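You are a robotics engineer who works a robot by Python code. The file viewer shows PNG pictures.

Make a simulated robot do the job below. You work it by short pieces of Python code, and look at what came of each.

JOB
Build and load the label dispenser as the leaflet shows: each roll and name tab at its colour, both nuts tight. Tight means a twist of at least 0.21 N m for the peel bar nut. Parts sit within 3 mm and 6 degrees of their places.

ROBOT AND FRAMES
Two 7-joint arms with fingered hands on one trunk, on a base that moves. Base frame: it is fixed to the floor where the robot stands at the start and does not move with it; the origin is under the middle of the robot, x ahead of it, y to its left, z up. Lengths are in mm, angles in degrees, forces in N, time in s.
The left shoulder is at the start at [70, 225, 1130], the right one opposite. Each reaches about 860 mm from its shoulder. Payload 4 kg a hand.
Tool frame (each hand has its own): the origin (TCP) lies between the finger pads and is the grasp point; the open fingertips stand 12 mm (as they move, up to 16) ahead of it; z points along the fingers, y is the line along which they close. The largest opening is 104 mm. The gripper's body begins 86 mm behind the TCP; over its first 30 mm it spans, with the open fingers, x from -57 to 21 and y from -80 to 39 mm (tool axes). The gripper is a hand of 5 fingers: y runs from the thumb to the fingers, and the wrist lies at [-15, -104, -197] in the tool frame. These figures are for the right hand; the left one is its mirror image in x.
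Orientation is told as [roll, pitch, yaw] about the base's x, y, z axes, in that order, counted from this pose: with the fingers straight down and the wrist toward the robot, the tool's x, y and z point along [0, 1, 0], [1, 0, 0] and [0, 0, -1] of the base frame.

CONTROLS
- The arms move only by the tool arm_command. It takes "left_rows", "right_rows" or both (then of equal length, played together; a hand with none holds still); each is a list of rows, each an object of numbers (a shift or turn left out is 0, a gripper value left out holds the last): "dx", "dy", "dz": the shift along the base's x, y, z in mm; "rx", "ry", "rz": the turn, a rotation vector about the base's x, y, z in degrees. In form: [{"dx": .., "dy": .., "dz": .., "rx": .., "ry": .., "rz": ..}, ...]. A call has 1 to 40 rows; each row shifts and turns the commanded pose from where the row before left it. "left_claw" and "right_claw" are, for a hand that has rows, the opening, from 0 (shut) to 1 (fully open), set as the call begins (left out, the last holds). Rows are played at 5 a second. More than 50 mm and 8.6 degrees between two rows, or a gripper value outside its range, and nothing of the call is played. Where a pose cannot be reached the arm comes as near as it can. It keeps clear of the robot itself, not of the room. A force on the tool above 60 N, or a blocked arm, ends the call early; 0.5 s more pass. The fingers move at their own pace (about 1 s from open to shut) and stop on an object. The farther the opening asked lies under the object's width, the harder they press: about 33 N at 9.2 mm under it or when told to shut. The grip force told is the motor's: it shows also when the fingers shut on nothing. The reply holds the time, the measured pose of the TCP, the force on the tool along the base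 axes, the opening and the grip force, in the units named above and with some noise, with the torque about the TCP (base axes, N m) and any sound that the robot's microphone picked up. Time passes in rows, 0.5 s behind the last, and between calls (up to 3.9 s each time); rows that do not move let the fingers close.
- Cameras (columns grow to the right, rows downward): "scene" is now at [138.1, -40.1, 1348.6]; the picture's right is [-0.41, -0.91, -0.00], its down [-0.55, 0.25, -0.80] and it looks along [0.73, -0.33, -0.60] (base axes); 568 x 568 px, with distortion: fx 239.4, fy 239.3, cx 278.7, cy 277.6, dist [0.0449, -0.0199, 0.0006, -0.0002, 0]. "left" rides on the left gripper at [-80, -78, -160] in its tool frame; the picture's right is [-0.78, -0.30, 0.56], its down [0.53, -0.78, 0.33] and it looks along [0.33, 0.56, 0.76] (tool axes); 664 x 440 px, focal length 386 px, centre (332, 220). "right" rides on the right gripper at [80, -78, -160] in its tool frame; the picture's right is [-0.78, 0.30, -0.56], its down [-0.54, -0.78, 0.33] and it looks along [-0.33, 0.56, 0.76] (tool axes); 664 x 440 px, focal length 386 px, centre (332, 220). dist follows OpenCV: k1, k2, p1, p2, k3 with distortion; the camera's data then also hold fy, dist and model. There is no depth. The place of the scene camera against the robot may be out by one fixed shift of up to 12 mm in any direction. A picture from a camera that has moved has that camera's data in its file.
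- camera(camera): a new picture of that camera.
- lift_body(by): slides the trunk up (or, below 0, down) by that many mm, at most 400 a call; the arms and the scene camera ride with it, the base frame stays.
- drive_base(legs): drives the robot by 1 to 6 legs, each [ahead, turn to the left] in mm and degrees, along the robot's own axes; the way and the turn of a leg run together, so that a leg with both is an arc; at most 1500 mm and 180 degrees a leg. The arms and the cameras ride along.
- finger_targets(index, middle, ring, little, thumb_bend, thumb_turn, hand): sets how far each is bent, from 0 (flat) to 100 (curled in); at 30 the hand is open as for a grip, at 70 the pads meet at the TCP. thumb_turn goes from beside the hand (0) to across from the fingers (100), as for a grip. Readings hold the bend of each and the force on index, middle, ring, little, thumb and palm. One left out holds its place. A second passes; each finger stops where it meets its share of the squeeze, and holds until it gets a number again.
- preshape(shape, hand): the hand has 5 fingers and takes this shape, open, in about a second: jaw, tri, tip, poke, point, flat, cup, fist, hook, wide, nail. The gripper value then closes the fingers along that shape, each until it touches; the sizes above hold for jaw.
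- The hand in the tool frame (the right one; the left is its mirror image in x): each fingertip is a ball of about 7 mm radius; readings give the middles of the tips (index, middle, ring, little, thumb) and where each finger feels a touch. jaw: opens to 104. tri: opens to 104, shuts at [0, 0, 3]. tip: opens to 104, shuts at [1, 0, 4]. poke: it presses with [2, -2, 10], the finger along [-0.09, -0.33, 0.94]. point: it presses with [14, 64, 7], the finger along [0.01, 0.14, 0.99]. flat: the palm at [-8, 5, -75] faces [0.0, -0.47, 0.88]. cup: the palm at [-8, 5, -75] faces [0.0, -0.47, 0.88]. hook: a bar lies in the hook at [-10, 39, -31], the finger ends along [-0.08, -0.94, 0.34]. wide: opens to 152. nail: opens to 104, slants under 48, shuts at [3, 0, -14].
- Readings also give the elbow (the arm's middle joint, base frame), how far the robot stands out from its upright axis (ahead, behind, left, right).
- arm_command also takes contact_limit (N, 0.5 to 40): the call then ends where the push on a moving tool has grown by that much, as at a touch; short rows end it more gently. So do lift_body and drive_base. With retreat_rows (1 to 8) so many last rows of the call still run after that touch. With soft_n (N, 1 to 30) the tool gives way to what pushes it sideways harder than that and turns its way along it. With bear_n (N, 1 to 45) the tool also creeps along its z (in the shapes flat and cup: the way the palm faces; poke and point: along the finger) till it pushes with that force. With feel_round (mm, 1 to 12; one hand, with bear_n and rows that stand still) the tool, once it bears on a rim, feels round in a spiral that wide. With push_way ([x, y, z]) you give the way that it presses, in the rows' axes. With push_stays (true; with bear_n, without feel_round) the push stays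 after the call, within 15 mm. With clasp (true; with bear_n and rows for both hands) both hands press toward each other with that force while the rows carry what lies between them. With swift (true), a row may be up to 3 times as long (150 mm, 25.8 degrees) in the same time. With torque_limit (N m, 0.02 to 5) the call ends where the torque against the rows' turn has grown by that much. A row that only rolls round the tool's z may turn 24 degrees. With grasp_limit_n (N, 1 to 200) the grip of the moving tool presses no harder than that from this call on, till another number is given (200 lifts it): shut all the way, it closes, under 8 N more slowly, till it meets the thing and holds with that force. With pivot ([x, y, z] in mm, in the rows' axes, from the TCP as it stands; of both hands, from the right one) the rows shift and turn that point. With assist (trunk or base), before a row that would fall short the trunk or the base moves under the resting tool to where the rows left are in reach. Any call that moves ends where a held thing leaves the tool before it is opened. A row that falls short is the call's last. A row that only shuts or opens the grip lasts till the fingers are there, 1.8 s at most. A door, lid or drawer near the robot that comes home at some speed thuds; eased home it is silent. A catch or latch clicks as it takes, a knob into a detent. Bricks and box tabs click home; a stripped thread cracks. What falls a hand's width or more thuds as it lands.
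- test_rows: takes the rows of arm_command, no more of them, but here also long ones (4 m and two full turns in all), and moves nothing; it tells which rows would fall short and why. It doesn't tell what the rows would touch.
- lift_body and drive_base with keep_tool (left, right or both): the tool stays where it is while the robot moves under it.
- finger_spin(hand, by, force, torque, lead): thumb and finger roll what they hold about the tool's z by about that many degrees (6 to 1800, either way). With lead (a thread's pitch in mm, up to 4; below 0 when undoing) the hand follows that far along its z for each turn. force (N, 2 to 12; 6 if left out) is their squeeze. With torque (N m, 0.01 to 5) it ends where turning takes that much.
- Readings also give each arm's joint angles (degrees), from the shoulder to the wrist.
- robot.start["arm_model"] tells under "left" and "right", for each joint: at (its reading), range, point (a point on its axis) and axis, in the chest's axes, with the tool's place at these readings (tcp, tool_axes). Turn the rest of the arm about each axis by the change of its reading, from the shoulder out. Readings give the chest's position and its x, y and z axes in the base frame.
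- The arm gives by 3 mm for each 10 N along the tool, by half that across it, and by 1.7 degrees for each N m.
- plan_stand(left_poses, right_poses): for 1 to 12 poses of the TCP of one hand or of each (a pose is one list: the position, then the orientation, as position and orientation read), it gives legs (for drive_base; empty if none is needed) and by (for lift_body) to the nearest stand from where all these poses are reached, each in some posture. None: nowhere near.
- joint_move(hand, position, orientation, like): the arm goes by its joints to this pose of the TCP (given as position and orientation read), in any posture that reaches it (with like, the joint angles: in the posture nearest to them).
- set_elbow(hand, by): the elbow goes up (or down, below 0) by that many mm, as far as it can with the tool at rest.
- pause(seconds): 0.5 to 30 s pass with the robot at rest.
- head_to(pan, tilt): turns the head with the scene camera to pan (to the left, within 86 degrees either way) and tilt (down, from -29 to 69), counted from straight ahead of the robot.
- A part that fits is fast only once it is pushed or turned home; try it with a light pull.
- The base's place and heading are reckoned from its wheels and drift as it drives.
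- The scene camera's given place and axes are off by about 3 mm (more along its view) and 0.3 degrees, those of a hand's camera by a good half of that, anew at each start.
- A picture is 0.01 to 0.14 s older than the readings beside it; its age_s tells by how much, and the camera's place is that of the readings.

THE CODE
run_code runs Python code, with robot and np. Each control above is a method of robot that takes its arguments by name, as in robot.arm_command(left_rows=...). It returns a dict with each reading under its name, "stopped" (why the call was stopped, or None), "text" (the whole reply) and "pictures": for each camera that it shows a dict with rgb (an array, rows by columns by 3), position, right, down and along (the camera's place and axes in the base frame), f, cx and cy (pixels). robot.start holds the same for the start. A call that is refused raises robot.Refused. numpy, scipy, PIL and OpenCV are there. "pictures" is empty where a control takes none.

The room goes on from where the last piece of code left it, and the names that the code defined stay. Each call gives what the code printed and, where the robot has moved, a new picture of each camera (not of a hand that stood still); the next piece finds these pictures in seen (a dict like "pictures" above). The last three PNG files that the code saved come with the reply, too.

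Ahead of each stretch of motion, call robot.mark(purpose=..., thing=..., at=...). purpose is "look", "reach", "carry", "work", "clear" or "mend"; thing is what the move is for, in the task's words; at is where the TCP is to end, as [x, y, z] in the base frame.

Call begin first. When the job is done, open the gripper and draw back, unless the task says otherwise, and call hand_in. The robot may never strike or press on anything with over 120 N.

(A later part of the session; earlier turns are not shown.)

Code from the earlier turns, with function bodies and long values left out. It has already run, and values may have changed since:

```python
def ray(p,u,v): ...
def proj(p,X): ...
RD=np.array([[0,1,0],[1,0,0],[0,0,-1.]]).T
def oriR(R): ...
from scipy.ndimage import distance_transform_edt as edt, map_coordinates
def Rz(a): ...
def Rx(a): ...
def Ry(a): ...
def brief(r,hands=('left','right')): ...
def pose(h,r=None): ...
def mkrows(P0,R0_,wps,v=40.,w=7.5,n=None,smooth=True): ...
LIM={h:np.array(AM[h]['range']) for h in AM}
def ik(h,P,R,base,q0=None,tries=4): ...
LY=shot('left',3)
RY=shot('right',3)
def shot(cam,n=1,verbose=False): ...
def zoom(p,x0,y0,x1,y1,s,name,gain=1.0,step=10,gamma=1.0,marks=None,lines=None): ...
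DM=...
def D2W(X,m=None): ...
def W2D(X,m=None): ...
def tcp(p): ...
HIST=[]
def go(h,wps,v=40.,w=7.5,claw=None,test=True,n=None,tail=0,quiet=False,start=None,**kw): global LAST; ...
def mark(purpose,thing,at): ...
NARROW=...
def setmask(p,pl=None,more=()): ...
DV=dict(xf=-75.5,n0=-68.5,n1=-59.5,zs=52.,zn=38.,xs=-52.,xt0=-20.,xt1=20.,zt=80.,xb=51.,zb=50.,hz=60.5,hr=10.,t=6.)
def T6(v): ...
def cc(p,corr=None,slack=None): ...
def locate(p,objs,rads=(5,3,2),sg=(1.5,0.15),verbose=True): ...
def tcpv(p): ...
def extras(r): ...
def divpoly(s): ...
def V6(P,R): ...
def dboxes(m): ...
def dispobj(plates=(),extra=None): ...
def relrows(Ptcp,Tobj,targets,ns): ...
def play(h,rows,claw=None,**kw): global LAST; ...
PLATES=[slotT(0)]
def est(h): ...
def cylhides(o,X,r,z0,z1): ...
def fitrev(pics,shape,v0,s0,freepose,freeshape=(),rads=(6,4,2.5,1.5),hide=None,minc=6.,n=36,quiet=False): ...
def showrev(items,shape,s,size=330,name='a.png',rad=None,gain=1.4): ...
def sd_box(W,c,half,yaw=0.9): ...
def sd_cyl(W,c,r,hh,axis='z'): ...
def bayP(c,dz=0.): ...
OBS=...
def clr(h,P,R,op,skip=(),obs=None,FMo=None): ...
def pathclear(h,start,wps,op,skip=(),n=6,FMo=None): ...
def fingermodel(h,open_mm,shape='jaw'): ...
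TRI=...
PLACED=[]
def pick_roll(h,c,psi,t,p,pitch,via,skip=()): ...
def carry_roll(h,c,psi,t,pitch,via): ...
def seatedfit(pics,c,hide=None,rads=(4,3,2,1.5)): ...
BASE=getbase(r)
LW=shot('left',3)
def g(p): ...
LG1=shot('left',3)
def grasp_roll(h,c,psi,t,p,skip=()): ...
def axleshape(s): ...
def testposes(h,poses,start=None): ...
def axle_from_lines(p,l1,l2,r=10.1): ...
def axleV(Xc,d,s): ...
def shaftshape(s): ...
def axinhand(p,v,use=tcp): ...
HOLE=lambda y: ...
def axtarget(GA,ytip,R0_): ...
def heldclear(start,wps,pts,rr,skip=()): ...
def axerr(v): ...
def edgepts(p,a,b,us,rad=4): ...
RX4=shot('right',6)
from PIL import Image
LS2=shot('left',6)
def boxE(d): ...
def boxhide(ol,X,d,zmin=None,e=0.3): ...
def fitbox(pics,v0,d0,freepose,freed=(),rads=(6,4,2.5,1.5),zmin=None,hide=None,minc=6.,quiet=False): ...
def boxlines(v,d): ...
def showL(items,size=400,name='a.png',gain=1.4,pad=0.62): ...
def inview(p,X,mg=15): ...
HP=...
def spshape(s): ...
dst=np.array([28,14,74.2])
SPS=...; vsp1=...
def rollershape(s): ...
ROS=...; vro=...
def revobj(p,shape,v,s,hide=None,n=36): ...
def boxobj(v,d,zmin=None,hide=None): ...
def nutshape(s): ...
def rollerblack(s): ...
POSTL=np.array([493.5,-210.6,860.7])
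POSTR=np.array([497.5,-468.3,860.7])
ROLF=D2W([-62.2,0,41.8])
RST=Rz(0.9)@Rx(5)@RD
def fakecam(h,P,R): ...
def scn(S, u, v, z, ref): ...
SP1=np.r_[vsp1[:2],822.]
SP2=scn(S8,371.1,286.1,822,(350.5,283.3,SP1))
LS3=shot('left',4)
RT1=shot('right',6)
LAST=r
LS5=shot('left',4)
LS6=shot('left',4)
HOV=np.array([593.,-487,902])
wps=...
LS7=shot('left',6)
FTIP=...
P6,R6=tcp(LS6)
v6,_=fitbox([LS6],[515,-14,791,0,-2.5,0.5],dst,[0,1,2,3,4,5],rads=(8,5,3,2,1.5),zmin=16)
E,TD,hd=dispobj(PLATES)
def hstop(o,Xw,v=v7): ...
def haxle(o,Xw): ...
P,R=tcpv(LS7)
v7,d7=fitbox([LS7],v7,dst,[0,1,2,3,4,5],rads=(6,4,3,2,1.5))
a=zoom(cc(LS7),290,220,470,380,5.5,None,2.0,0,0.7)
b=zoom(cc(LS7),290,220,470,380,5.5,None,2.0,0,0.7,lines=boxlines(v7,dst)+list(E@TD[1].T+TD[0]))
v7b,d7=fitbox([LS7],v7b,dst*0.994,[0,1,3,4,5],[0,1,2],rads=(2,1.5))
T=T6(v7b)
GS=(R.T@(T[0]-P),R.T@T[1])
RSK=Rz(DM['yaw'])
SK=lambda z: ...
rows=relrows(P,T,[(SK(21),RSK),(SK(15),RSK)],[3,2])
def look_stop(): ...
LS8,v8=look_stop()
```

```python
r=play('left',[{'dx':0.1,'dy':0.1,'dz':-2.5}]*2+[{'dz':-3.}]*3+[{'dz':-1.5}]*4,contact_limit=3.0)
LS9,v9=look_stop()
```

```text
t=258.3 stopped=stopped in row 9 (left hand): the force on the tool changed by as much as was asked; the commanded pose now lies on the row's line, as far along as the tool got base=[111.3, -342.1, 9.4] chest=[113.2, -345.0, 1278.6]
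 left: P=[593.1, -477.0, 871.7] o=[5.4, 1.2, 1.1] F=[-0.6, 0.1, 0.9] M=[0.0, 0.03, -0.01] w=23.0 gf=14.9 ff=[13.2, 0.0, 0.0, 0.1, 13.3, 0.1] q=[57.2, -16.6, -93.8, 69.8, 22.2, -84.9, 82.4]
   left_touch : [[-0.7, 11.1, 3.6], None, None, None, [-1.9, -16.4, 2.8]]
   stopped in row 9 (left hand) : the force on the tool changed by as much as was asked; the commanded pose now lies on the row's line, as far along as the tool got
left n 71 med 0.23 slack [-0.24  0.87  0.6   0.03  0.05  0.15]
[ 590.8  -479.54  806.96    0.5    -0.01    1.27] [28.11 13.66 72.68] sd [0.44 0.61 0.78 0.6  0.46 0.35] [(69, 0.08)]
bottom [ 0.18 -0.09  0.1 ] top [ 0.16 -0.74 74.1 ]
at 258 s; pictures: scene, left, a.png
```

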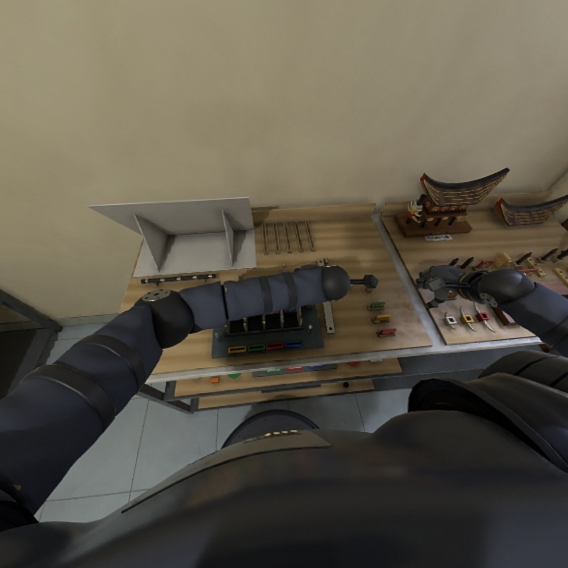

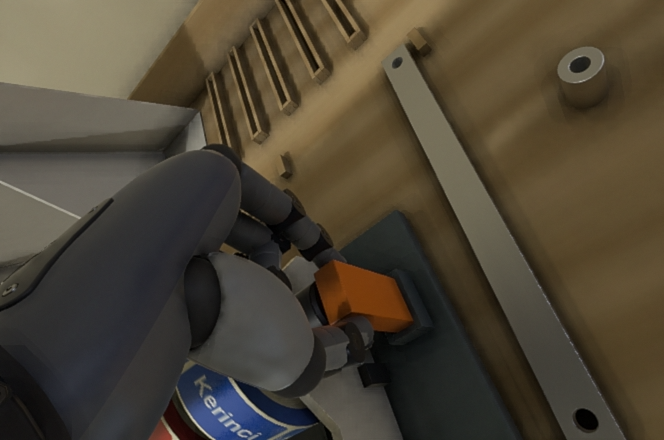

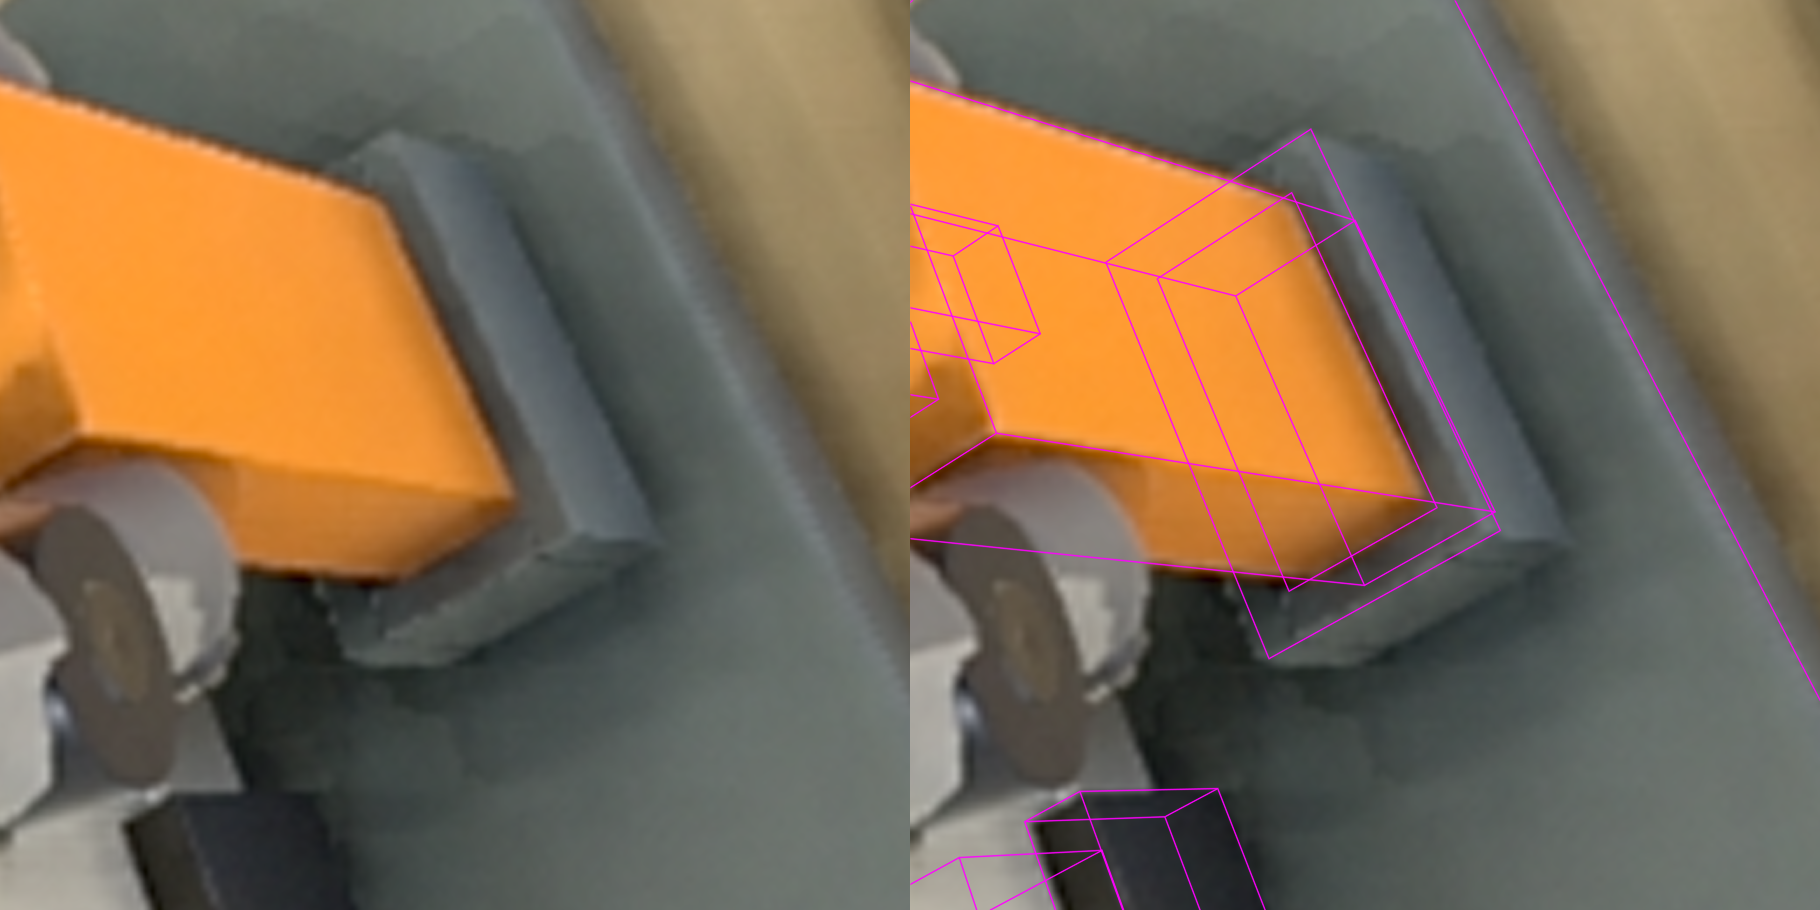

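```python
PLY=np.array(divpoly(DV),float); print(np.round(PLY,1).tolist())
def sd_poly(Q,V):
    d=np.full(len(Q),1e9); ins=np.zeros(len(Q),bool)
    for i in range(len(V)):
        a,b=V[i],V[(i+1)%len(V)]; e=b-a; w=Q-a; t=np.clip(w@e/(e@e),0,1); d=np.minimum(d,np.linalg.norm(w-t[:,None]*e,axis=1))
        c=((a[1]<=Q[:,1])!=(b[1]<=Q[:,1]))&(Q[:,0]<a[0]+(Q[:,1]-a[1])*e[0]/(e[1] if e[1] else 1e-9)); ins^=c
    return np.where(ins,-d,d)
def sd_plate(W,i):
    X=np.atleast_2d(W2D(W)); q=np.c_[sd_poly(X[:,[0,2]],PLY),np.abs(X[:,1]-(2-i)*DM['pitch'])-3]
    return np.linalg.norm(np.maximum(q,0),axis=1)+np.minimum(q.max(1),0)
for i in range(5): OBS['pl%d'%i]=(lambda i:lambda W:sd_plate(W,i))(i)
BX=dboxes(DM)[0]
def sd_disp(W):
    X=np.atleast_2d(W2D(W)); c=(BX[:,0::2]+BX[:,1::2])/2; hf=(BX[:,1::2]-BX[:,0::2])/2
    q=np.abs(X[:,None]-c[None])-hf[None]; return (np.linalg.norm(np.maximum(q,0),axis=2)+np.minimum(q.max(2),0)).min(1)
OBS['base']=sd_disp; OBS.pop('rails',None)
OBS['stop']=lambda W:sd_box(W,D2W([0.7,-141.3,37]),[14,7,37])
OBS['sp']=lambda W:np.minimum(sd_cyl(W,[SP1[0],SP1[1],808],10,14),sd_cyl(W,[SP2[0],SP2[1],808],10,14))
print(Ry(10)@np.array([0,0,-1.]), LIM['left'].tolist())
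for th in (35,40,45,50,55,60):
    R=Rz(0.91)@Ry(-th)@RD; C=D2W([-62.2,26,41.8]); P=C-R@np.array([0,0,4.])
    q,e,m=ik('left',P,R,BASE,np.array(LAST['left_joint angles'],float))
    print(th,np.round(R[:,2],2),clr('left',P,R,11,skip=('roller',),FMo=fingermodel('left',11,'tri')),clr('left',P,R,20,skip=('roller',),FMo=fingermodel('left',20,'tri')),np.round(q),round(e,1),round(m,1))
```

```text
[[-74.0, -0.3], [-74.0, 51.3], [-67.1, 51.3], [-67.1, 37.4], [-57.3, 37.4], [-57.3, 51.3], [-50.0, 51.3], [-19.8, 79.5], [20.0, 79.5], [49.9, 43.7], [49.9, -0.3]]
[-0.17  0.   -0.98] [[-66.0, 170.0], [-23.0, 147.0], [-147.0, 147.0], [2.0, 144.0], [-164.0, 164.0], [-115.0, 115.0], [-172.0, 172.0]]
35 [ 0.57  0.01 -0.82] (-1.9, 'green', 1) (-4.9, 'green', 1) [-10.   8. -52. 106. -65. -48.  67.] 0.0 30.5
40 [ 0.64  0.01 -0.77] (0.1, 'green', 1) (-3.1, 'green', 0) [-12.   8. -51. 103. -76. -45.  76.] 0.0 30.5
45 [ 0.71  0.01 -0.71] (1.4, 'green', 0) (-2.2, 'green', 0) [ -6.  12. -59. 100. -81. -52.  88.] 0.0 35.2
50 [ 0.77  0.01 -0.64] (2.1, 'green', 0) (-1.2, 'green', 0) [-15.   6. -49.  97.  79.  41. -82.] 0.0 29.1
55 [ 0.82  0.01 -0.57] (2.9, 'green', 0) (-0.1, 'green', 0) [-11.   9. -54.  93.  74.  48. -74.] 0.0 31.8
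60 [ 0.87  0.01 -0.5 ] (3.7, 'green', 0) (1.1, 'green', 0) [ -9.   9. -57.  89.  68.  53. -67.] 0.0 32.4
at 258 s; pictures: none, as the robot has not moved
```

```python
P5,R5=tcp(LS5)
for nm,(u,v) in dict(pip=(276,224),dip=(291,277)).items():
    o,d=ray(cc(LS5),u,v); o=R5.T@(o-P5); d=R5.T@d; t=(1.5-o[0])/d[0]; print(nm,o+t*d)
def nomask(p):
    f=np.ones((440,664),np.uint8); f[0,:]=0;f[-1,:]=0;f[:,0]=0;f[:,-1]=0; p['sd']=edt(f); return p
nomask(RT1)
vsp1,SPS=fitrev([LS7,LS8,LS9,RT1,RX4],spshape,vsp1,SPS,[0,1],['r','ri','h'],rads=(5,3,2,1.5))
for p in (LS7,LS8,LS9,RT1,RX4): fitrev([p],spshape,vsp1,SPS,[0,1],rads=(4,3,2,1.5))
a1,_=fitrev([RT1],spshape,vsp1,SPS,[0,1],rads=(4,3,2,1.5),quiet=True)
a2,_=fitrev([RT1],spshape,np.r_[SP2[:2],794,0,0,0],SPS,[0,1],rads=(7,4,3,2,1.5))
vsp2=vsp1+a2-a1; print(vsp2)
showrev([(LS9,vsp1),(RT1,a1),(RT1,a2),(RX4,vsp1)],spshape,SPS,name='b.png')
```

```text
pip [  1.5   30.65 -33.37]
dip [  1.5    1.57 -33.17]
[ 649.13 -628.02  794.      0.      0.      0.  ] {'r': 10.04, 'ri': 4.44, 'h': 27.41} sd [0.06 0.03 0.02 0.03 0.1 ] [(89, 0.16), (88, 0.17), (84, 0.12), (85, 0.38), (42, 0.79)]
[ 649.12 -627.9   794.      0.      0.      0.  ] {} sd [0.05 0.04] [(89, 0.09)]
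[ 649.06 -628.08  794.      0.      0.      0.  ] {} sd [0.05 0.04] [(89, 0.07)]
[ 649.09 -627.95  794.      0.      0.      0.  ] {} sd [0.05 0.04] [(84, 0.11)]
[ 649.48 -628.17  794.      0.      0.      0.  ] {} sd [0.06 0.05] [(84, 0.1)]
[ 647.76 -628.89  794.      0.      0.      0.  ] {} sd [0.06 0.06] [(81, 0.11)]
[ 633.1  -690.73  794.      0.      0.      0.  ] {} sd [0.07 0.05] [(91, 0.11)]
[ 632.75 -690.57  794.      0.      0.      0.  ]
at 258 s; pictures: b.png
```

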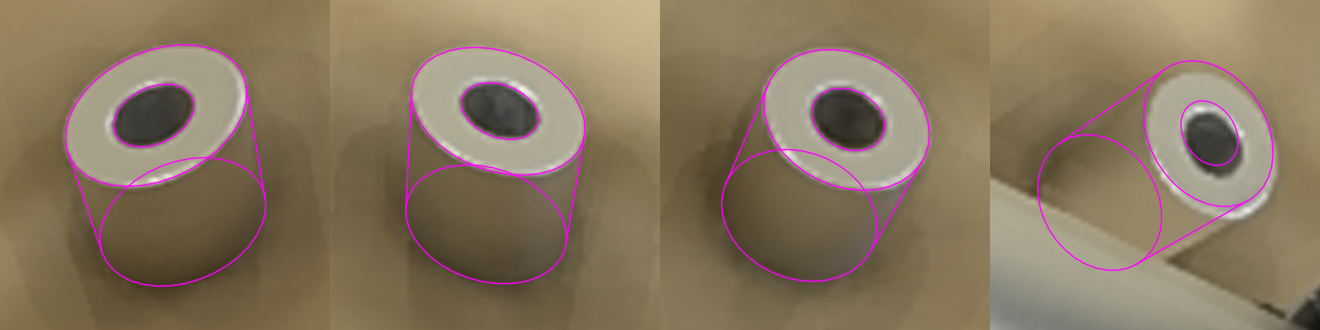

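```python
_fm=fingermodel
def fmodel(h,op,shape):
    A=_fm(h,op,shape); s=1 if h=='right' else -1
    if shape in('tip','nail'):
        a=op/2+7
        A[0,:3]=(s*0.7,a,4); A[1,0]=s*2.5; A[2,0]=s*4; A[3,0]=s*6; A[4,0]=s*9
        tip=np.array([-9*s,-4,-47.]); dip=np.array([-9*s,1.5,-33]); pip=np.array([-8*s,30,-33]); mcp=A[11,:3]
        A[6:12,:3]=[tip,dip,(dip+pip)/2,pip,(pip+mcp)/2,mcp]
    if shape in('tip','nail','tri'):
        tip=np.array([-25*s,-7,-56.]); dip=np.array([-25*s,-3,-41]); pip=np.array([-25*s,24,-36]); mcp=A[17,:3]
        A[12:18,:3]=[tip,dip,(dip+pip)/2,pip,(pip+mcp)/2,mcp]
    return A
OB2=dict(OBS); OB2['roller']=lambda W:sd_cyl(W,ROLF,7.3,117,'y')
OB2['postL']=lambda W:sd_cyl(W,[POSTL[0],POSTL[1],834],4,27); OB2['postR']=lambda W:sd_cyl(W,[POSTR[0],POSTR[1],834],4,27)
def RL_(yaw,lean): return Rz(yaw)@Rx(lean)@RD
def gripP(C,R,zt=3.5): return np.array(C,float)-R@np.array([0,0,zt])
for nm,Pp in (('R',POSTR),('L',POSTL)):
  for lean in (12,):
    for yaw in ((-60,-45,-30,-15,0) if nm=='R' else (-15,0,15,30,45,60,75,90)):
        R=RL_(yaw,lean); P=gripP([Pp[0],Pp[1],806.9+19.4],R)
        q,e,m=ik('right',P,R,BASE,np.array(LAST['right_joint angles'],float),tries=0)
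        print(nm,yaw,lean,clr('right',P,R,17,skip=('post'+nm,),obs=OB2,FMo=fmodel('right',17,'tip')),clr('right',P,R,30,obs=OB2,FMo=fmodel('right',30,'tip')),np.round(q),round(e,1),round(m))
ims=[]
for k,p in HP.items():
    for nm,Pp in (('R',POSTR),('L',POSTL)):
        if inview(p,Pp,12):
            dd=np.linalg.norm(cc(p)['position']-Pp); ims.append((dd,k,nm))
print(sorted([(round(a),b,c) for a,b,c in ims])[:14])
```

```text
R -60 12 (11.6, 'base', 0) (4.5, 'postR', 7) [-18.   0. -24. 122. -44. -92.  88.] 0.0 22
R -45 12 (11.6, 'base', 0) (4.5, 'postR', 7) [-22.   2. -20. 125. -38. -81.  75.] 0.0 19
R -30 12 (11.6, 'base', 0) (4.5, 'postR', 7) [-25.   4. -15. 128. -28. -72.  60.] 0.0 16
R -15 12 (11.0, 'roller', 1) (4.5, 'postR', 7) [-12.  38. -36. 129. -12. -74.  80.] 0.0 15
R 0 12 (4.2, 'roller', 3) (4.5, 'postR', 7) [-20.  35. -23. 129.  -0. -62.  55.] 0.0 15
L -15 12 (-6.8, 'pl0', 9) (-6.8, 'pl0', 9) [ 21.   5. -72. 101. -17. -96.  98.] 0.0 19
L 0 12 (-4.6, 'roller', 9) (-4.6, 'roller', 9) [ 23.  10. -73. 105. -11. -86.  88.] 0.0 29
L 15 12 (-5.1, 'pl0', 15) (-5.1, 'pl0', 15) [ 18.  12. -65. 107.  -6. -76.  67.] 0.0 35
L 30 12 (-5.0, 'yellow', 23) (-5.0, 'yellow', 23) [ 19.  15. -62. 107.   5. -68.  51.] 0.0 37
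L 45 12 (-4.4, 'yellow', 22) (-4.4, 'yellow', 22) [ 15.  13. -52. 105.  17. -64.  24.] 0.0 36
L 60 12 (-4.9, 'pl0', 21) (-4.9, 'pl0', 21) [ 22.  17. -56. 101.  34. -61.  10.] 0.0 40
L 75 12 (-1.5, 'pl0', 19) (-1.5, 'pl0', 19) [ 29.  17. -59.  96.  49. -61.  -7.] 0.0 40
L 90 12 (3.6, 'pl0', 19) (3.6, 'pl0', 19) [ 22.   6. -43.  89.  50. -77. -34.] 0.0 29
[(139, 'RP6', 'R'), (154, 'RP5', 'R'), (177, 'RG', 'L'), (189, 'RF', 'L'), (195, 'RE', 'L'), (231, 'LG1', 'L'), (290, 'LA', 'L'), (290, 'LB', 'L'), (290, 'LC', 'L'), (290, 'LD1', 'L'), (306, 'RA', 'R'), (322, 'LG0', 'L'), (323, 'LE', 'L'), (323, 'Lp', 'L')]
at 258 s; pictures: none, as the robot has not moved
```

```python
ims=[]
for k,Pp in (('RP6',POSTR),('RP5',POSTR),('RG',POSTL),('RF',POSTL),('RE',POSTL),('LG1',POSTL)):
    p=HP[k]; c=cc(p); uv=proj(c,[Pp,Pp-[0,0,54]]); m=uv.mean(0); w=np.abs(uv[0]-uv[1]).max()*0.6+8
    ims.append(zoom(c,m[0]-w,m[1]-w,m[0]+w+1,m[1]+w+1,560/(2*w),None,1.5,0,0.8,marks=[Pp,Pp-[0,0,54]])[:560,:560])
Image.fromarray(np.vstack([np.hstack(ims[:3]),np.hstack(ims[3:])])).save('a.png')
for lean,pit in ((0,0),(-10,0),(-15,0),(-20,0),(0,15),(12,15),(0,25),(12,25),(8,0)):
    out=[]
    for yaw in (0,15,30,45,60,75,90,105):
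        R=Rz(yaw)@Ry(-pit)@Rx(lean)@RD; P=gripP([POSTL[0],POSTL[1],806.9+19.4],R)
        out.append(clr('right',P,R,24,obs=OB2,FMo=fmodel('right',24,'tip'))[:2])
    print(lean,pit,out)
```

```text
0 0 [(-2.6, 'postL'), (-2.6, 'postL'), (-2.6, 'postL'), (-2.6, 'postL'), (-2.6, 'postL'), (-2.6, 'postL'), (-2.6, 'postL'), (-2.6, 'postL')]
-10 0 [(-5.2, 'postL'), (-5.2, 'postL'), (-5.2, 'postL'), (-5.2, 'postL'), (-5.2, 'postL'), (-5.2, 'postL'), (-5.2, 'postL'), (-5.2, 'postL')]
-15 0 [(-5.1, 'postL'), (-5.1, 'postL'), (-5.1, 'postL'), (-5.1, 'postL'), (-5.1, 'postL'), (-5.1, 'postL'), (-5.1, 'postL'), (-5.1, 'postL')]
-20 0 [(-5.3, 'postL'), (-5.3, 'postL'), (-5.3, 'postL'), (-5.3, 'postL'), (-5.3, 'postL'), (-5.3, 'postL'), (-5.3, 'postL'), (-5.3, 'postL')]
0 15 [(-0.2, 'postL'), (-0.2, 'postL'), (-0.2, 'postL'), (-0.2, 'postL'), (-0.2, 'postL'), (-0.2, 'postL'), (-0.2, 'postL'), (-0.2, 'postL')]
12 15 [(0.3, 'pl0'), (-2.4, 'pl0'), (-2.3, 'pl0'), (-2.5, 'pl0'), (-3.6, 'pl0'), (-4.7, 'yellow'), (-6.8, 'pl0'), (-10.8, 'yellow')]
0 25 [(-1.2, 'postL'), (-1.2, 'postL'), (-1.2, 'postL'), (-1.2, 'postL'), (-1.2, 'postL'), (-1.2, 'postL'), (-1.2, 'postL'), (-5.1, 'green')]
12 25 [(3.2, 'base'), (0.2, 'pl0'), (-0.4, 'pl0'), (-2.9, 'pl0'), (-4.4, 'roller'), (-5.3, 'pl0'), (-13.5, 'yellow'), (-24.7, 'green')]
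8 0 [(-4.3, 'pl0'), (-3.4, 'pl0'), (-1.8, 'roller'), (-0.5, 'yellow'), (-0.5, 'pl0'), (2.1, 'postL'), (2.1, 'postL'), (1.6, 'pl0')]
at 258 s; pictures: a.png
```

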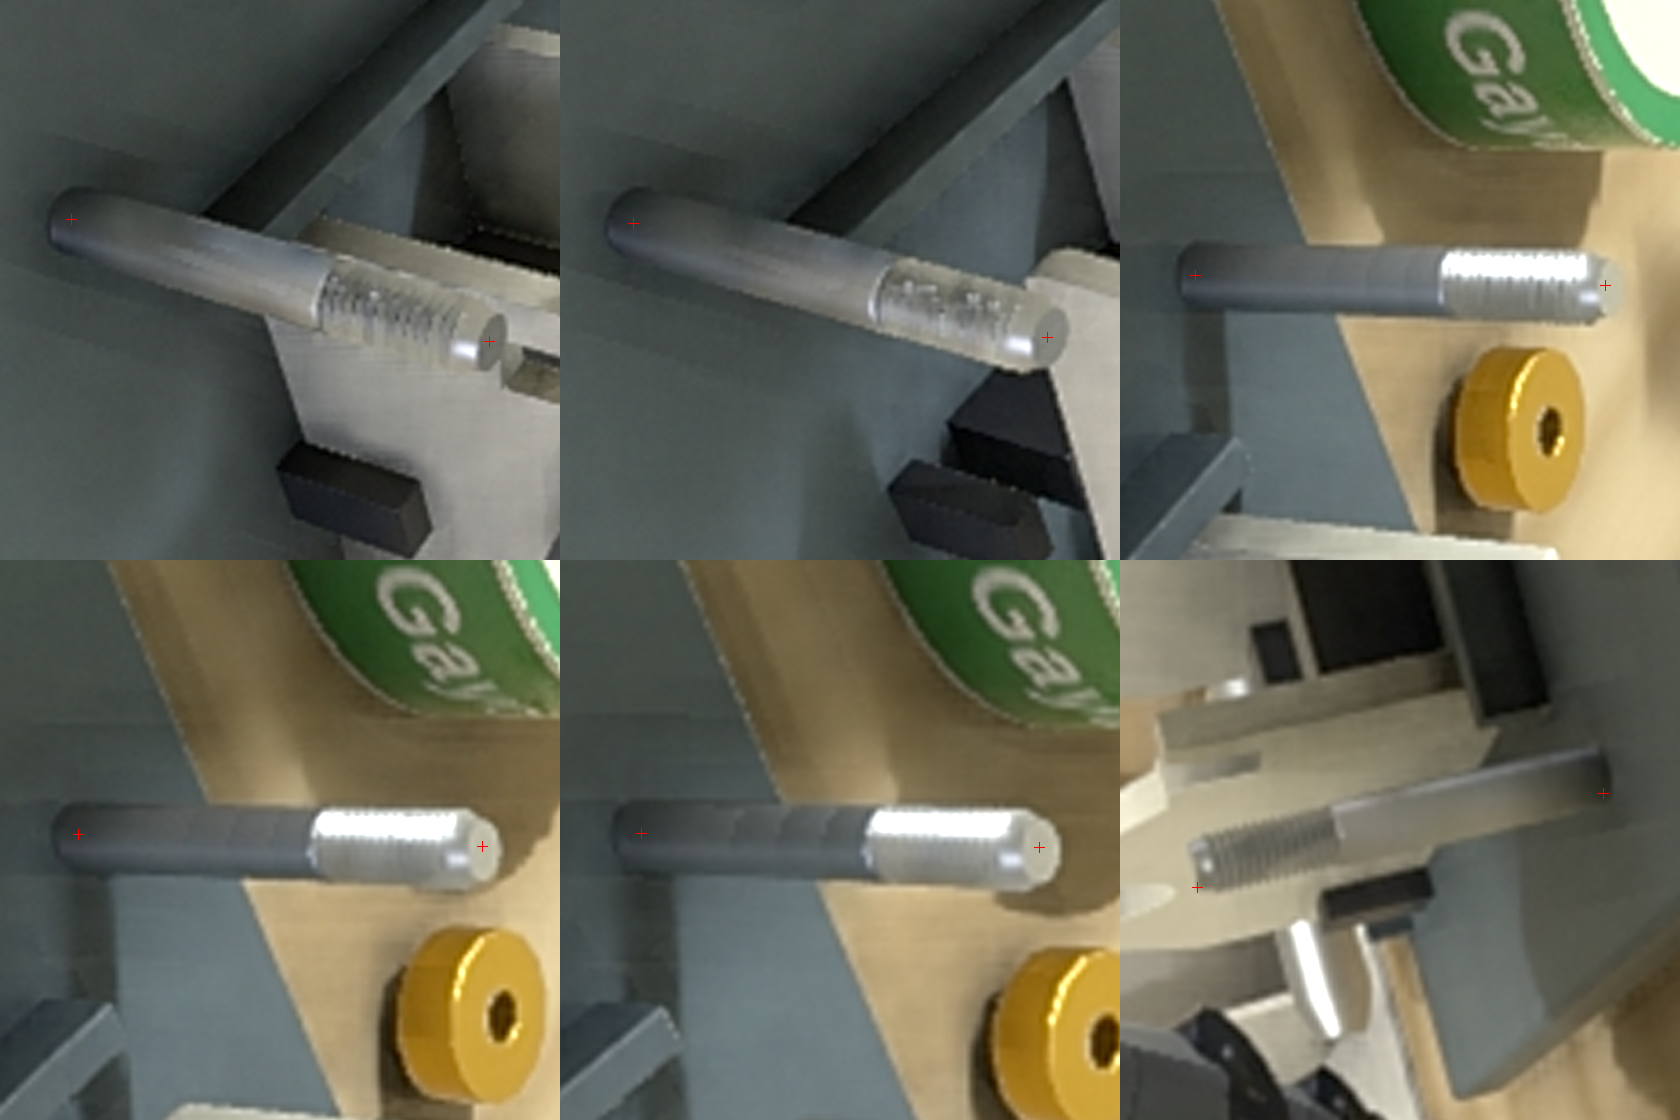

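```python
RRO=Rz(0.66)@Ry(-6)@RD; UR=Rz(0.66)@np.array([0,1.,0])
CRO=vro[:3]+UR*26; PRO=gripP(CRO,RRO,4.3); print(PRO)
sl=est('left'); sr=est('right')
HRO=PRO-RRO[:,2]*50
wl=[(sl[0]+[0,-2,30],sl[1]),(np.array([596,-465,945.]),sl[1]),(np.array([620,-350,965.]),RRO),(np.array([690,-120,935.]),RRO),(HRO,RRO)]
print('left',pathclear('left',sl,wl,50,FMo=fmodel('left',50,'tip')),clr('left',HRO,RRO,104,FMo=fmodel('left',104,'tri')),clr('left',PRO,RRO,40,skip=('roller',),FMo=fmodel('left',40,'tri')))
RS1=RL_(-30,12); PS1=gripP([vsp1[0],vsp1[1],821.4-8],RS1); print(PS1)
wr=[(PS1+[-10,-15,50],RS1),(PS1+[0,0,28],RS1)]
print('right',pathclear('right',sr,wr+[(PS1,RS1)],50,FMo=fmodel('right',50,'tip')))
RRF=Rz(0.91)@Ry(-55)@RD; PRF=gripP(D2W([-62.2,26,41.8]),RRF,4.3)
print(testposes('left',wl+[(PRO,RRO),(PRO+[0,0,60],RRO),(np.array([600,-150,960.]),Rz(0.9)@Ry(-30)@RD),(PRF+[-15,0,60],RRF),(PRF,RRF)]))
print(testposes('right',wr+[(PS1,RS1),(PS1+[0,0,70],RS1),(gripP([POSTR[0],POSTR[1],890],RS1),RS1),(gripP([POSTR[0],POSTR[1],826],RS1),RS1)]))
```

```text
[720.06 -40.09 815.94]
left (7.7, 'blue', 21, 0, np.float64(0.17)) (26.8, 'rib', 23) (8.0, 'table', 24)
[ 648.76 -628.65  816.82]
right (11.6, 'table', 0, 2, np.float64(1.0))
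every row is in reach
right hand would fall short: row 5, 6 (row 5: the arm would meet the other arm; short by 128.0 mm and 0.0 degrees; another posture of the arm reaches the last pose; with assist the robot looks for a place from which the rows are in reach)
at 258 s; pictures: scene
```

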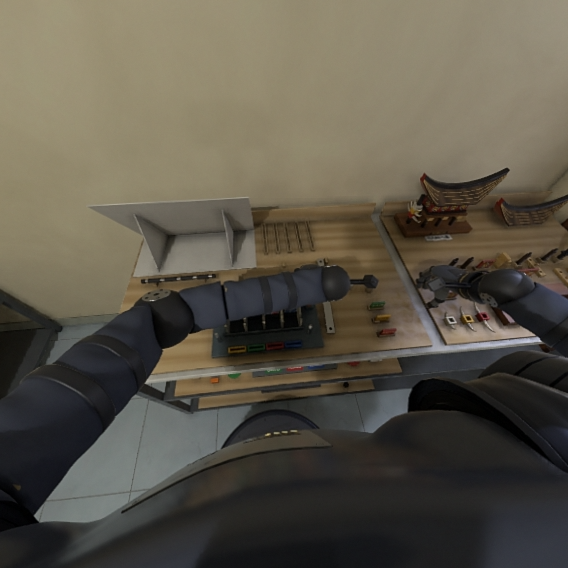

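```python
def shape_(h,s):
    global LAST
    r=robot.preshape(shape=s,hand=h); LAST=r; HIST.append(r); return r
def both(a,b,lclaw=None,rclaw=None,test=True,**kw):
    global LAST
    n=max(len(a),len(b)); a=a+[{'dx':0.0}]*(n-len(a)); b=b+[{'dx':0.0}]*(n-len(b))
    if test:
        t=robot.test_rows(left_rows=a,right_rows=b)
        if not t['text'].startswith('every'): print(t['text']); raise RuntimeError('rows fall short')
    if lclaw is not None: kw['left_claw']=float(lclaw)
    if rclaw is not None: kw['right_claw']=float(rclaw)
    r=robot.arm_command(left_rows=a,right_rows=b,**kw); LAST=r; HIST.append(r); brief(r); extras(r); return r
Z=[{'dx':0.0}]
a=Z*2+mkrows(*sl,wl,[12,20,42,48,35]); b=Z*8+mkrows(*sr,wr,[30,12],n=len(a)-8)
print(len(a),len(b),robot.test_rows(left_rows=a,right_rows=b)['text'][:200])
mark('reach','spacer',PS1); shape_('right','tip')
mark('clear','orange stop',wl[1][0])
r=both(a[:7],b[:7],lclaw=0.5,rclaw=0.45) if False else None
mark('reach','guide roller',PRO)
r=both(a,b,lclaw=0.5,rclaw=0.42)
shape_('left','tri')
LR1=shot('left',6); RS_1=shot('right',6); S11=shot('scene',6)
zoom(S11,205,260,345,365,8,'b.png',1.4,0,0.8);
```

```text
21 21 every row is in reach
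left fingertips at the last pose, as now bent (base frame): [[731.0, -40.0, 864.0], [706.0, -31.0, 923.0], [703.0, -15.0, 931.0], [702.0, -3.0, 936.0], [694.0, -41.0, 861.0]]
rig
t=265.2 stopped=None base=[111.3, -342.1, 9.4] chest=[113.1, -344.6, 1280.6]
 left: P=[715.1, -39.6, 866.2] o=[0.1, -6.0, 0.7] F=[-0.2, 0.2, 0.7] M=[-0.01, -0.01, -0.01] w=51.0 gf=0.0 ff=[0.0, 0.0, 0.0, 0.0, 0.0, 0.1] q=[60.4, 41.4, -85.9, 82.7, 32.5, -41.1, 57.1]
 right: P=[648.3, -626.2, 846.0] o=[11.9, 0.3, -30.1] F=[0.8, 0.9, 0.1] M=[0.02, 0.02, 0.03] w=43.1 gf=0.1 ff=[0.0, 0.1, 0.1, 0.0, 0.0, 0.0] q=[-3.8, 39.0, -9.3, 109.2, 10.7, -67.7, 66.2]
at 266 s; pictures: scene, right, left, b.png
```

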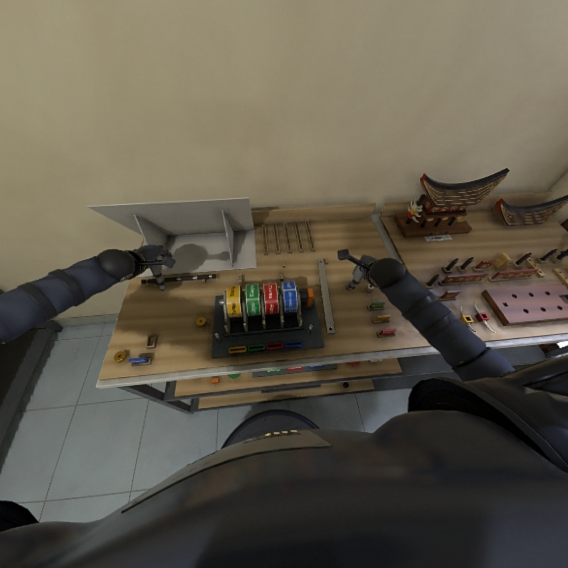

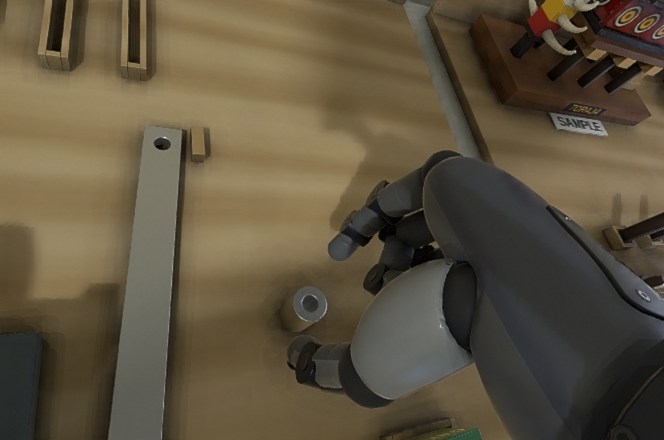

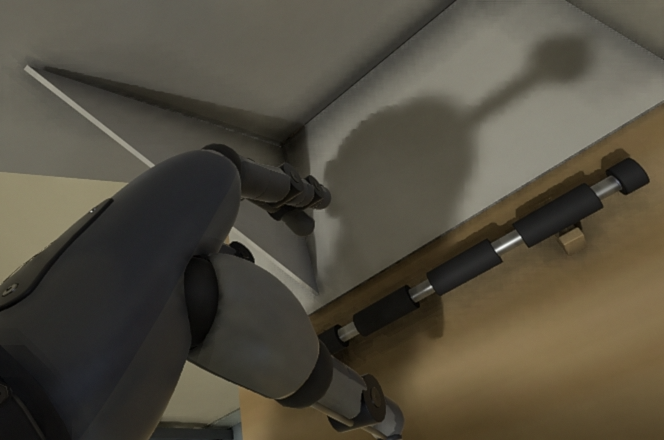

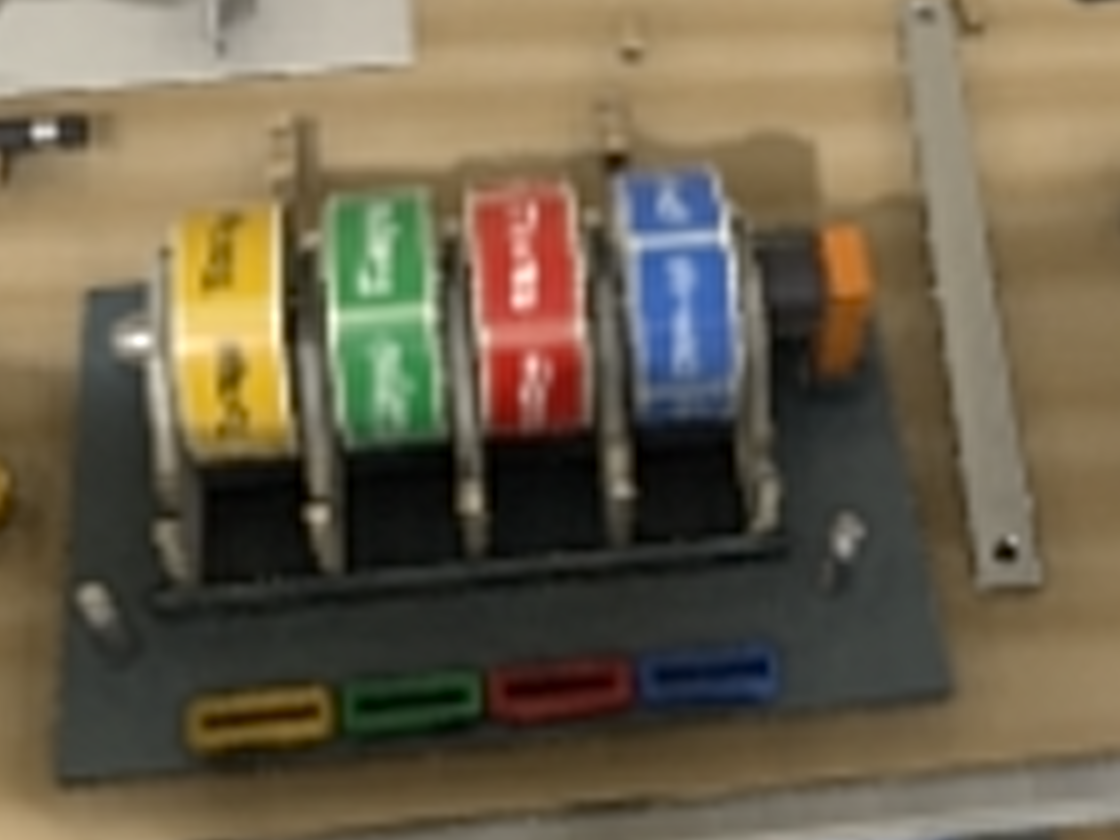

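```python
setmask(LR1,TRI); nomask(RS_1)
v1,s1=fitrev([LR1],rollerblack,vro,ROS,[0,1,2,5,3],['r','g','L','rc'],rads=(6,4,3,2,1.5))
v1,s1=fitrev([LR1,LS2,LS3,LW,LY,RY,LG1],rollerblack,vro,ROS,[0,1,2,5,3],['r','g','L','rc'],rads=(4,3,2,1.5))
v2,_=fitrev([LR1],rollerblack,v1,s1,[0,1],rads=(6,4,3,2,1.5))
print(tcp(LR1)[0],pose('left')[0])
a1,_=fitrev([RS_1],spshape,vsp1,SPS,[0,1],rads=(6,4,3,2,1.5)); print(tcp(RS_1)[0],pose('right')[0])
showrev([(LR1,v2)],rollershape,s1,size=1000,name='a.png'); showrev([(RS_1,a1)],spshape,SPS,name='b.png')
```

```text
[719.93 -66.45 813.73 -89.85   0.     1.  ] {'r': 7.35, 'g': 14.18, 'L': 117.95, 'rc': 7.46} sd [0.06 0.03 0.1  0.05 0.1  0.03 0.05 0.09 0.07] [(296, 0.15)]
[720.77 -65.95 811.75 -89.68   0.     1.07] {'r': 7.35, 'g': 14.37, 'L': 117.32, 'rc': 7.44} sd [0.04 0.02 0.05 0.03 0.04 0.02 0.04 0.09 0.05] [(247, 0.37), (315, 0.25), (275, 0.23), (273, 0.38), (261, 0.51), (385, 0.35), (289, 0.43)]
[720.87 -66.27 811.75 -89.68   0.     1.07] {} sd [0.03 0.04] [(262, 0.38)]
[715.53 -40.12 865.35] [715.3 -39.8 866.2]
[ 649.19 -626.82  794.      0.      0.      0.  ] {} sd [0.05 0.05] [(91, 0.23)]
[ 649.4  -627.54  843.69] [ 648.3 -626.3  846. ]
at 266 s; pictures: a.png, b.png
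```

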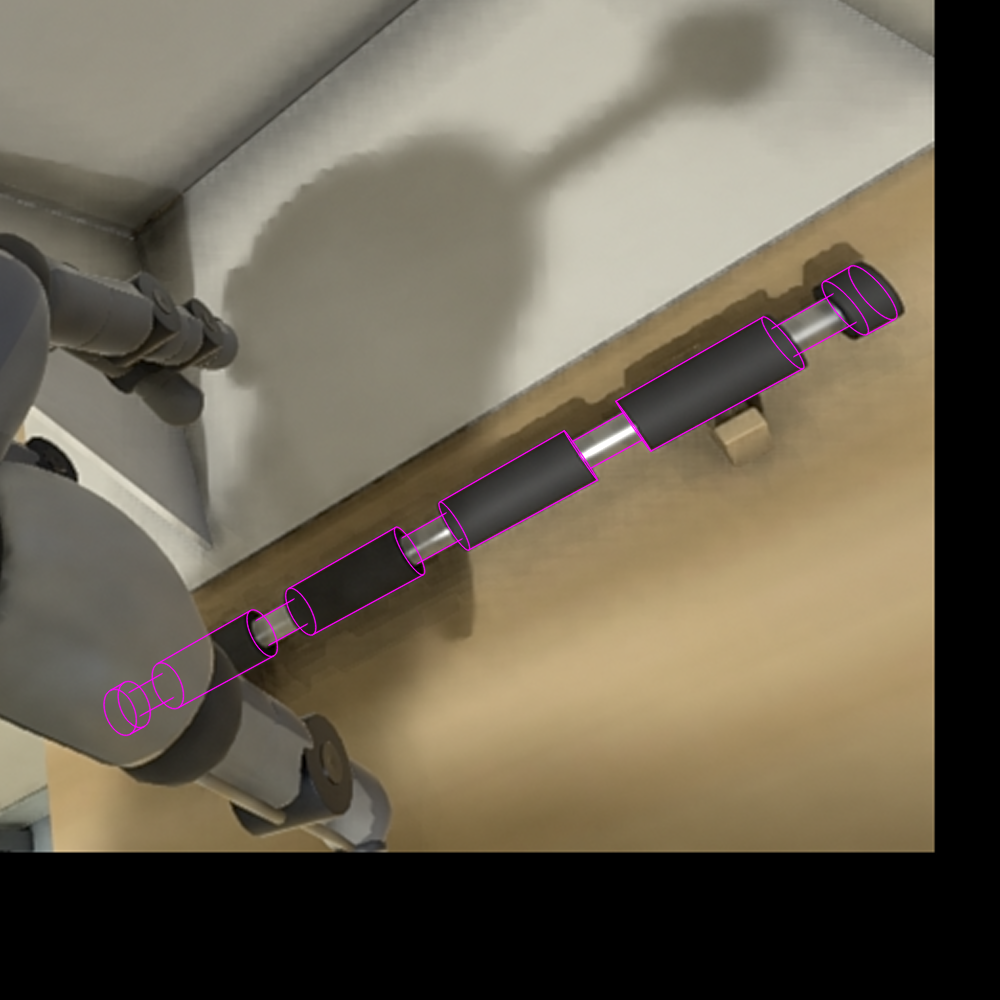

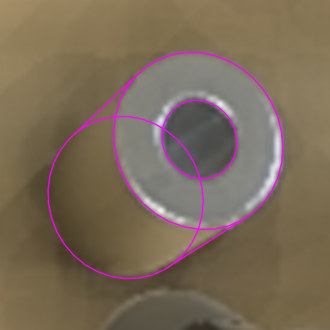

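```python
ROS=s1; vro=v1
RRO=Rz(1.0)@Ry(-6)@RD; UR=Rz(1.0)@np.array([0,1.,0])
PRO=gripP(np.array([720.4,-66.35,812.6])+UR*26,RRO,4.3)
sl=tcp(LR1); sr=tcp(RS_1); sr=(sr[0]+[0,0,0.6],sr[1])
PS1=gripP([a1[0],a1[1],821.4-8],RS1)
a=mkrows(*sl,[(PRO+[-1,0,12],RRO),(PRO,RRO)],[10,5]); b=mkrows(*sr,[(PS1+[0,0,8],RS1),(PS1,RS1)],[6,4],n=len(a))
r=both(a,b,lclaw=0.33,rclaw=0.36)
LR2=shot('left',4); RS_2=shot('right',4)
F33=[np.array([[235,160],[300,160],[355,235],[352,262],[315,275],[285,262],[235,215]]),np.array([[308,328],[378,325],[382,385],[300,410]])]
setmask(LR2,NARROW,F33); nomask(RS_2)
P,R=tcp(LR2); v,_=fitrev([LR2],rollerblack,v2,ROS,[0,1,2,5,3],rads=(6,4,3,2,1.5)); T=T6(v); print('roller grip point in tool',R.T@(T[0]+T[1][:,2]*26-P),R.T@T[1][:,2],P)
P,R=tcp(RS_2); a2_,_=fitrev([RS_2],spshape,a1,SPS,[0,1,2],rads=(5,3,2,1.5)); print('spacer in tool',R.T@(a2_[:3]+[0,0,19.4]-P),P)
a3_,_=fitrev([RS_2],spshape,a1,SPS,[0,1],rads=(5,3,2,1.5)); print('spacer in tool',R.T@(a3_[:3]+[0,0,19.4]-P)); print(r['left_fingertips'],r['right_fingertips'])
showrev([(LR2,v)],rollershape,ROS,size=900,name='a.png'); showrev([(RS_2,a2_)],spshape,SPS,name='b.png')
```

```text
t=268.0 stopped=None base=[111.3, -342.1, 9.4] chest=[113.4, -344.4, 1280.6]
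 left: P=[717.7, -39.9, 817.0] o=[0.2, -5.9, 0.8] F=[-0.4, 0.0, 0.8] M=[0.0, -0.02, 0.0] w=34.5 gf=0.1 ff=[0.0, 0.1, 0.0, 0.1, 0.0, 0.0] q=[55.9, 37.3, -85.4, 74.7, 28.6, -36.0, 57.9]
 right: P=[647.5, -626.1, 817.3] o=[12.1, -0.1, -29.9] F=[0.1, 0.9, -0.4] M=[-0.04, 0.0, -0.01] w=34.8 gf=0.0 ff=[0.0, 0.0, 0.0, 0.1, 0.1, 0.0] q=[-4.6, 37.0, -10.3, 105.2, 8.0, -63.1, 66.6]
[720.31 -65.26 814.08 -90.11   0.     0.79] {} sd [0.05 0.03 0.07 0.03 0.05] [(247, 0.21)]
roller grip point in tool [0.4  0.11 3.19] [ 1.   -0.    0.01] [719.52 -39.67 817.19]
[ 649.11 -628.16  793.18    0.      0.      0.  ] {} sd [0.16 0.28 0.6 ] [(90, 0.18)]
spacer in tool [-0.84  0.3   4.  ] [ 648.84 -628.02  816.68]
[ 648.91 -627.79  794.      0.      0.      0.  ] {} sd [0.04 0.05] [(90, 0.19)]
spacer in tool [-0.46 -0.06  3.25]
[[-8.2, 23.6, 3.4], [9.2, 23.8, 4.9], [24.8, -6.6, -54.8], [35.3, -9.3, -62.8], [-0.3, -26.2, 2.7]] [[0.1, 24.8, 4.8], [-9.1, -3.3, -47.4], [-25.6, -6.7, -54.5], [-36.5, -8.1, -60.8], [-0.5, -26.0, 3.2]]
at 268 s; pictures: scene, right, left, a.png, b.png
```

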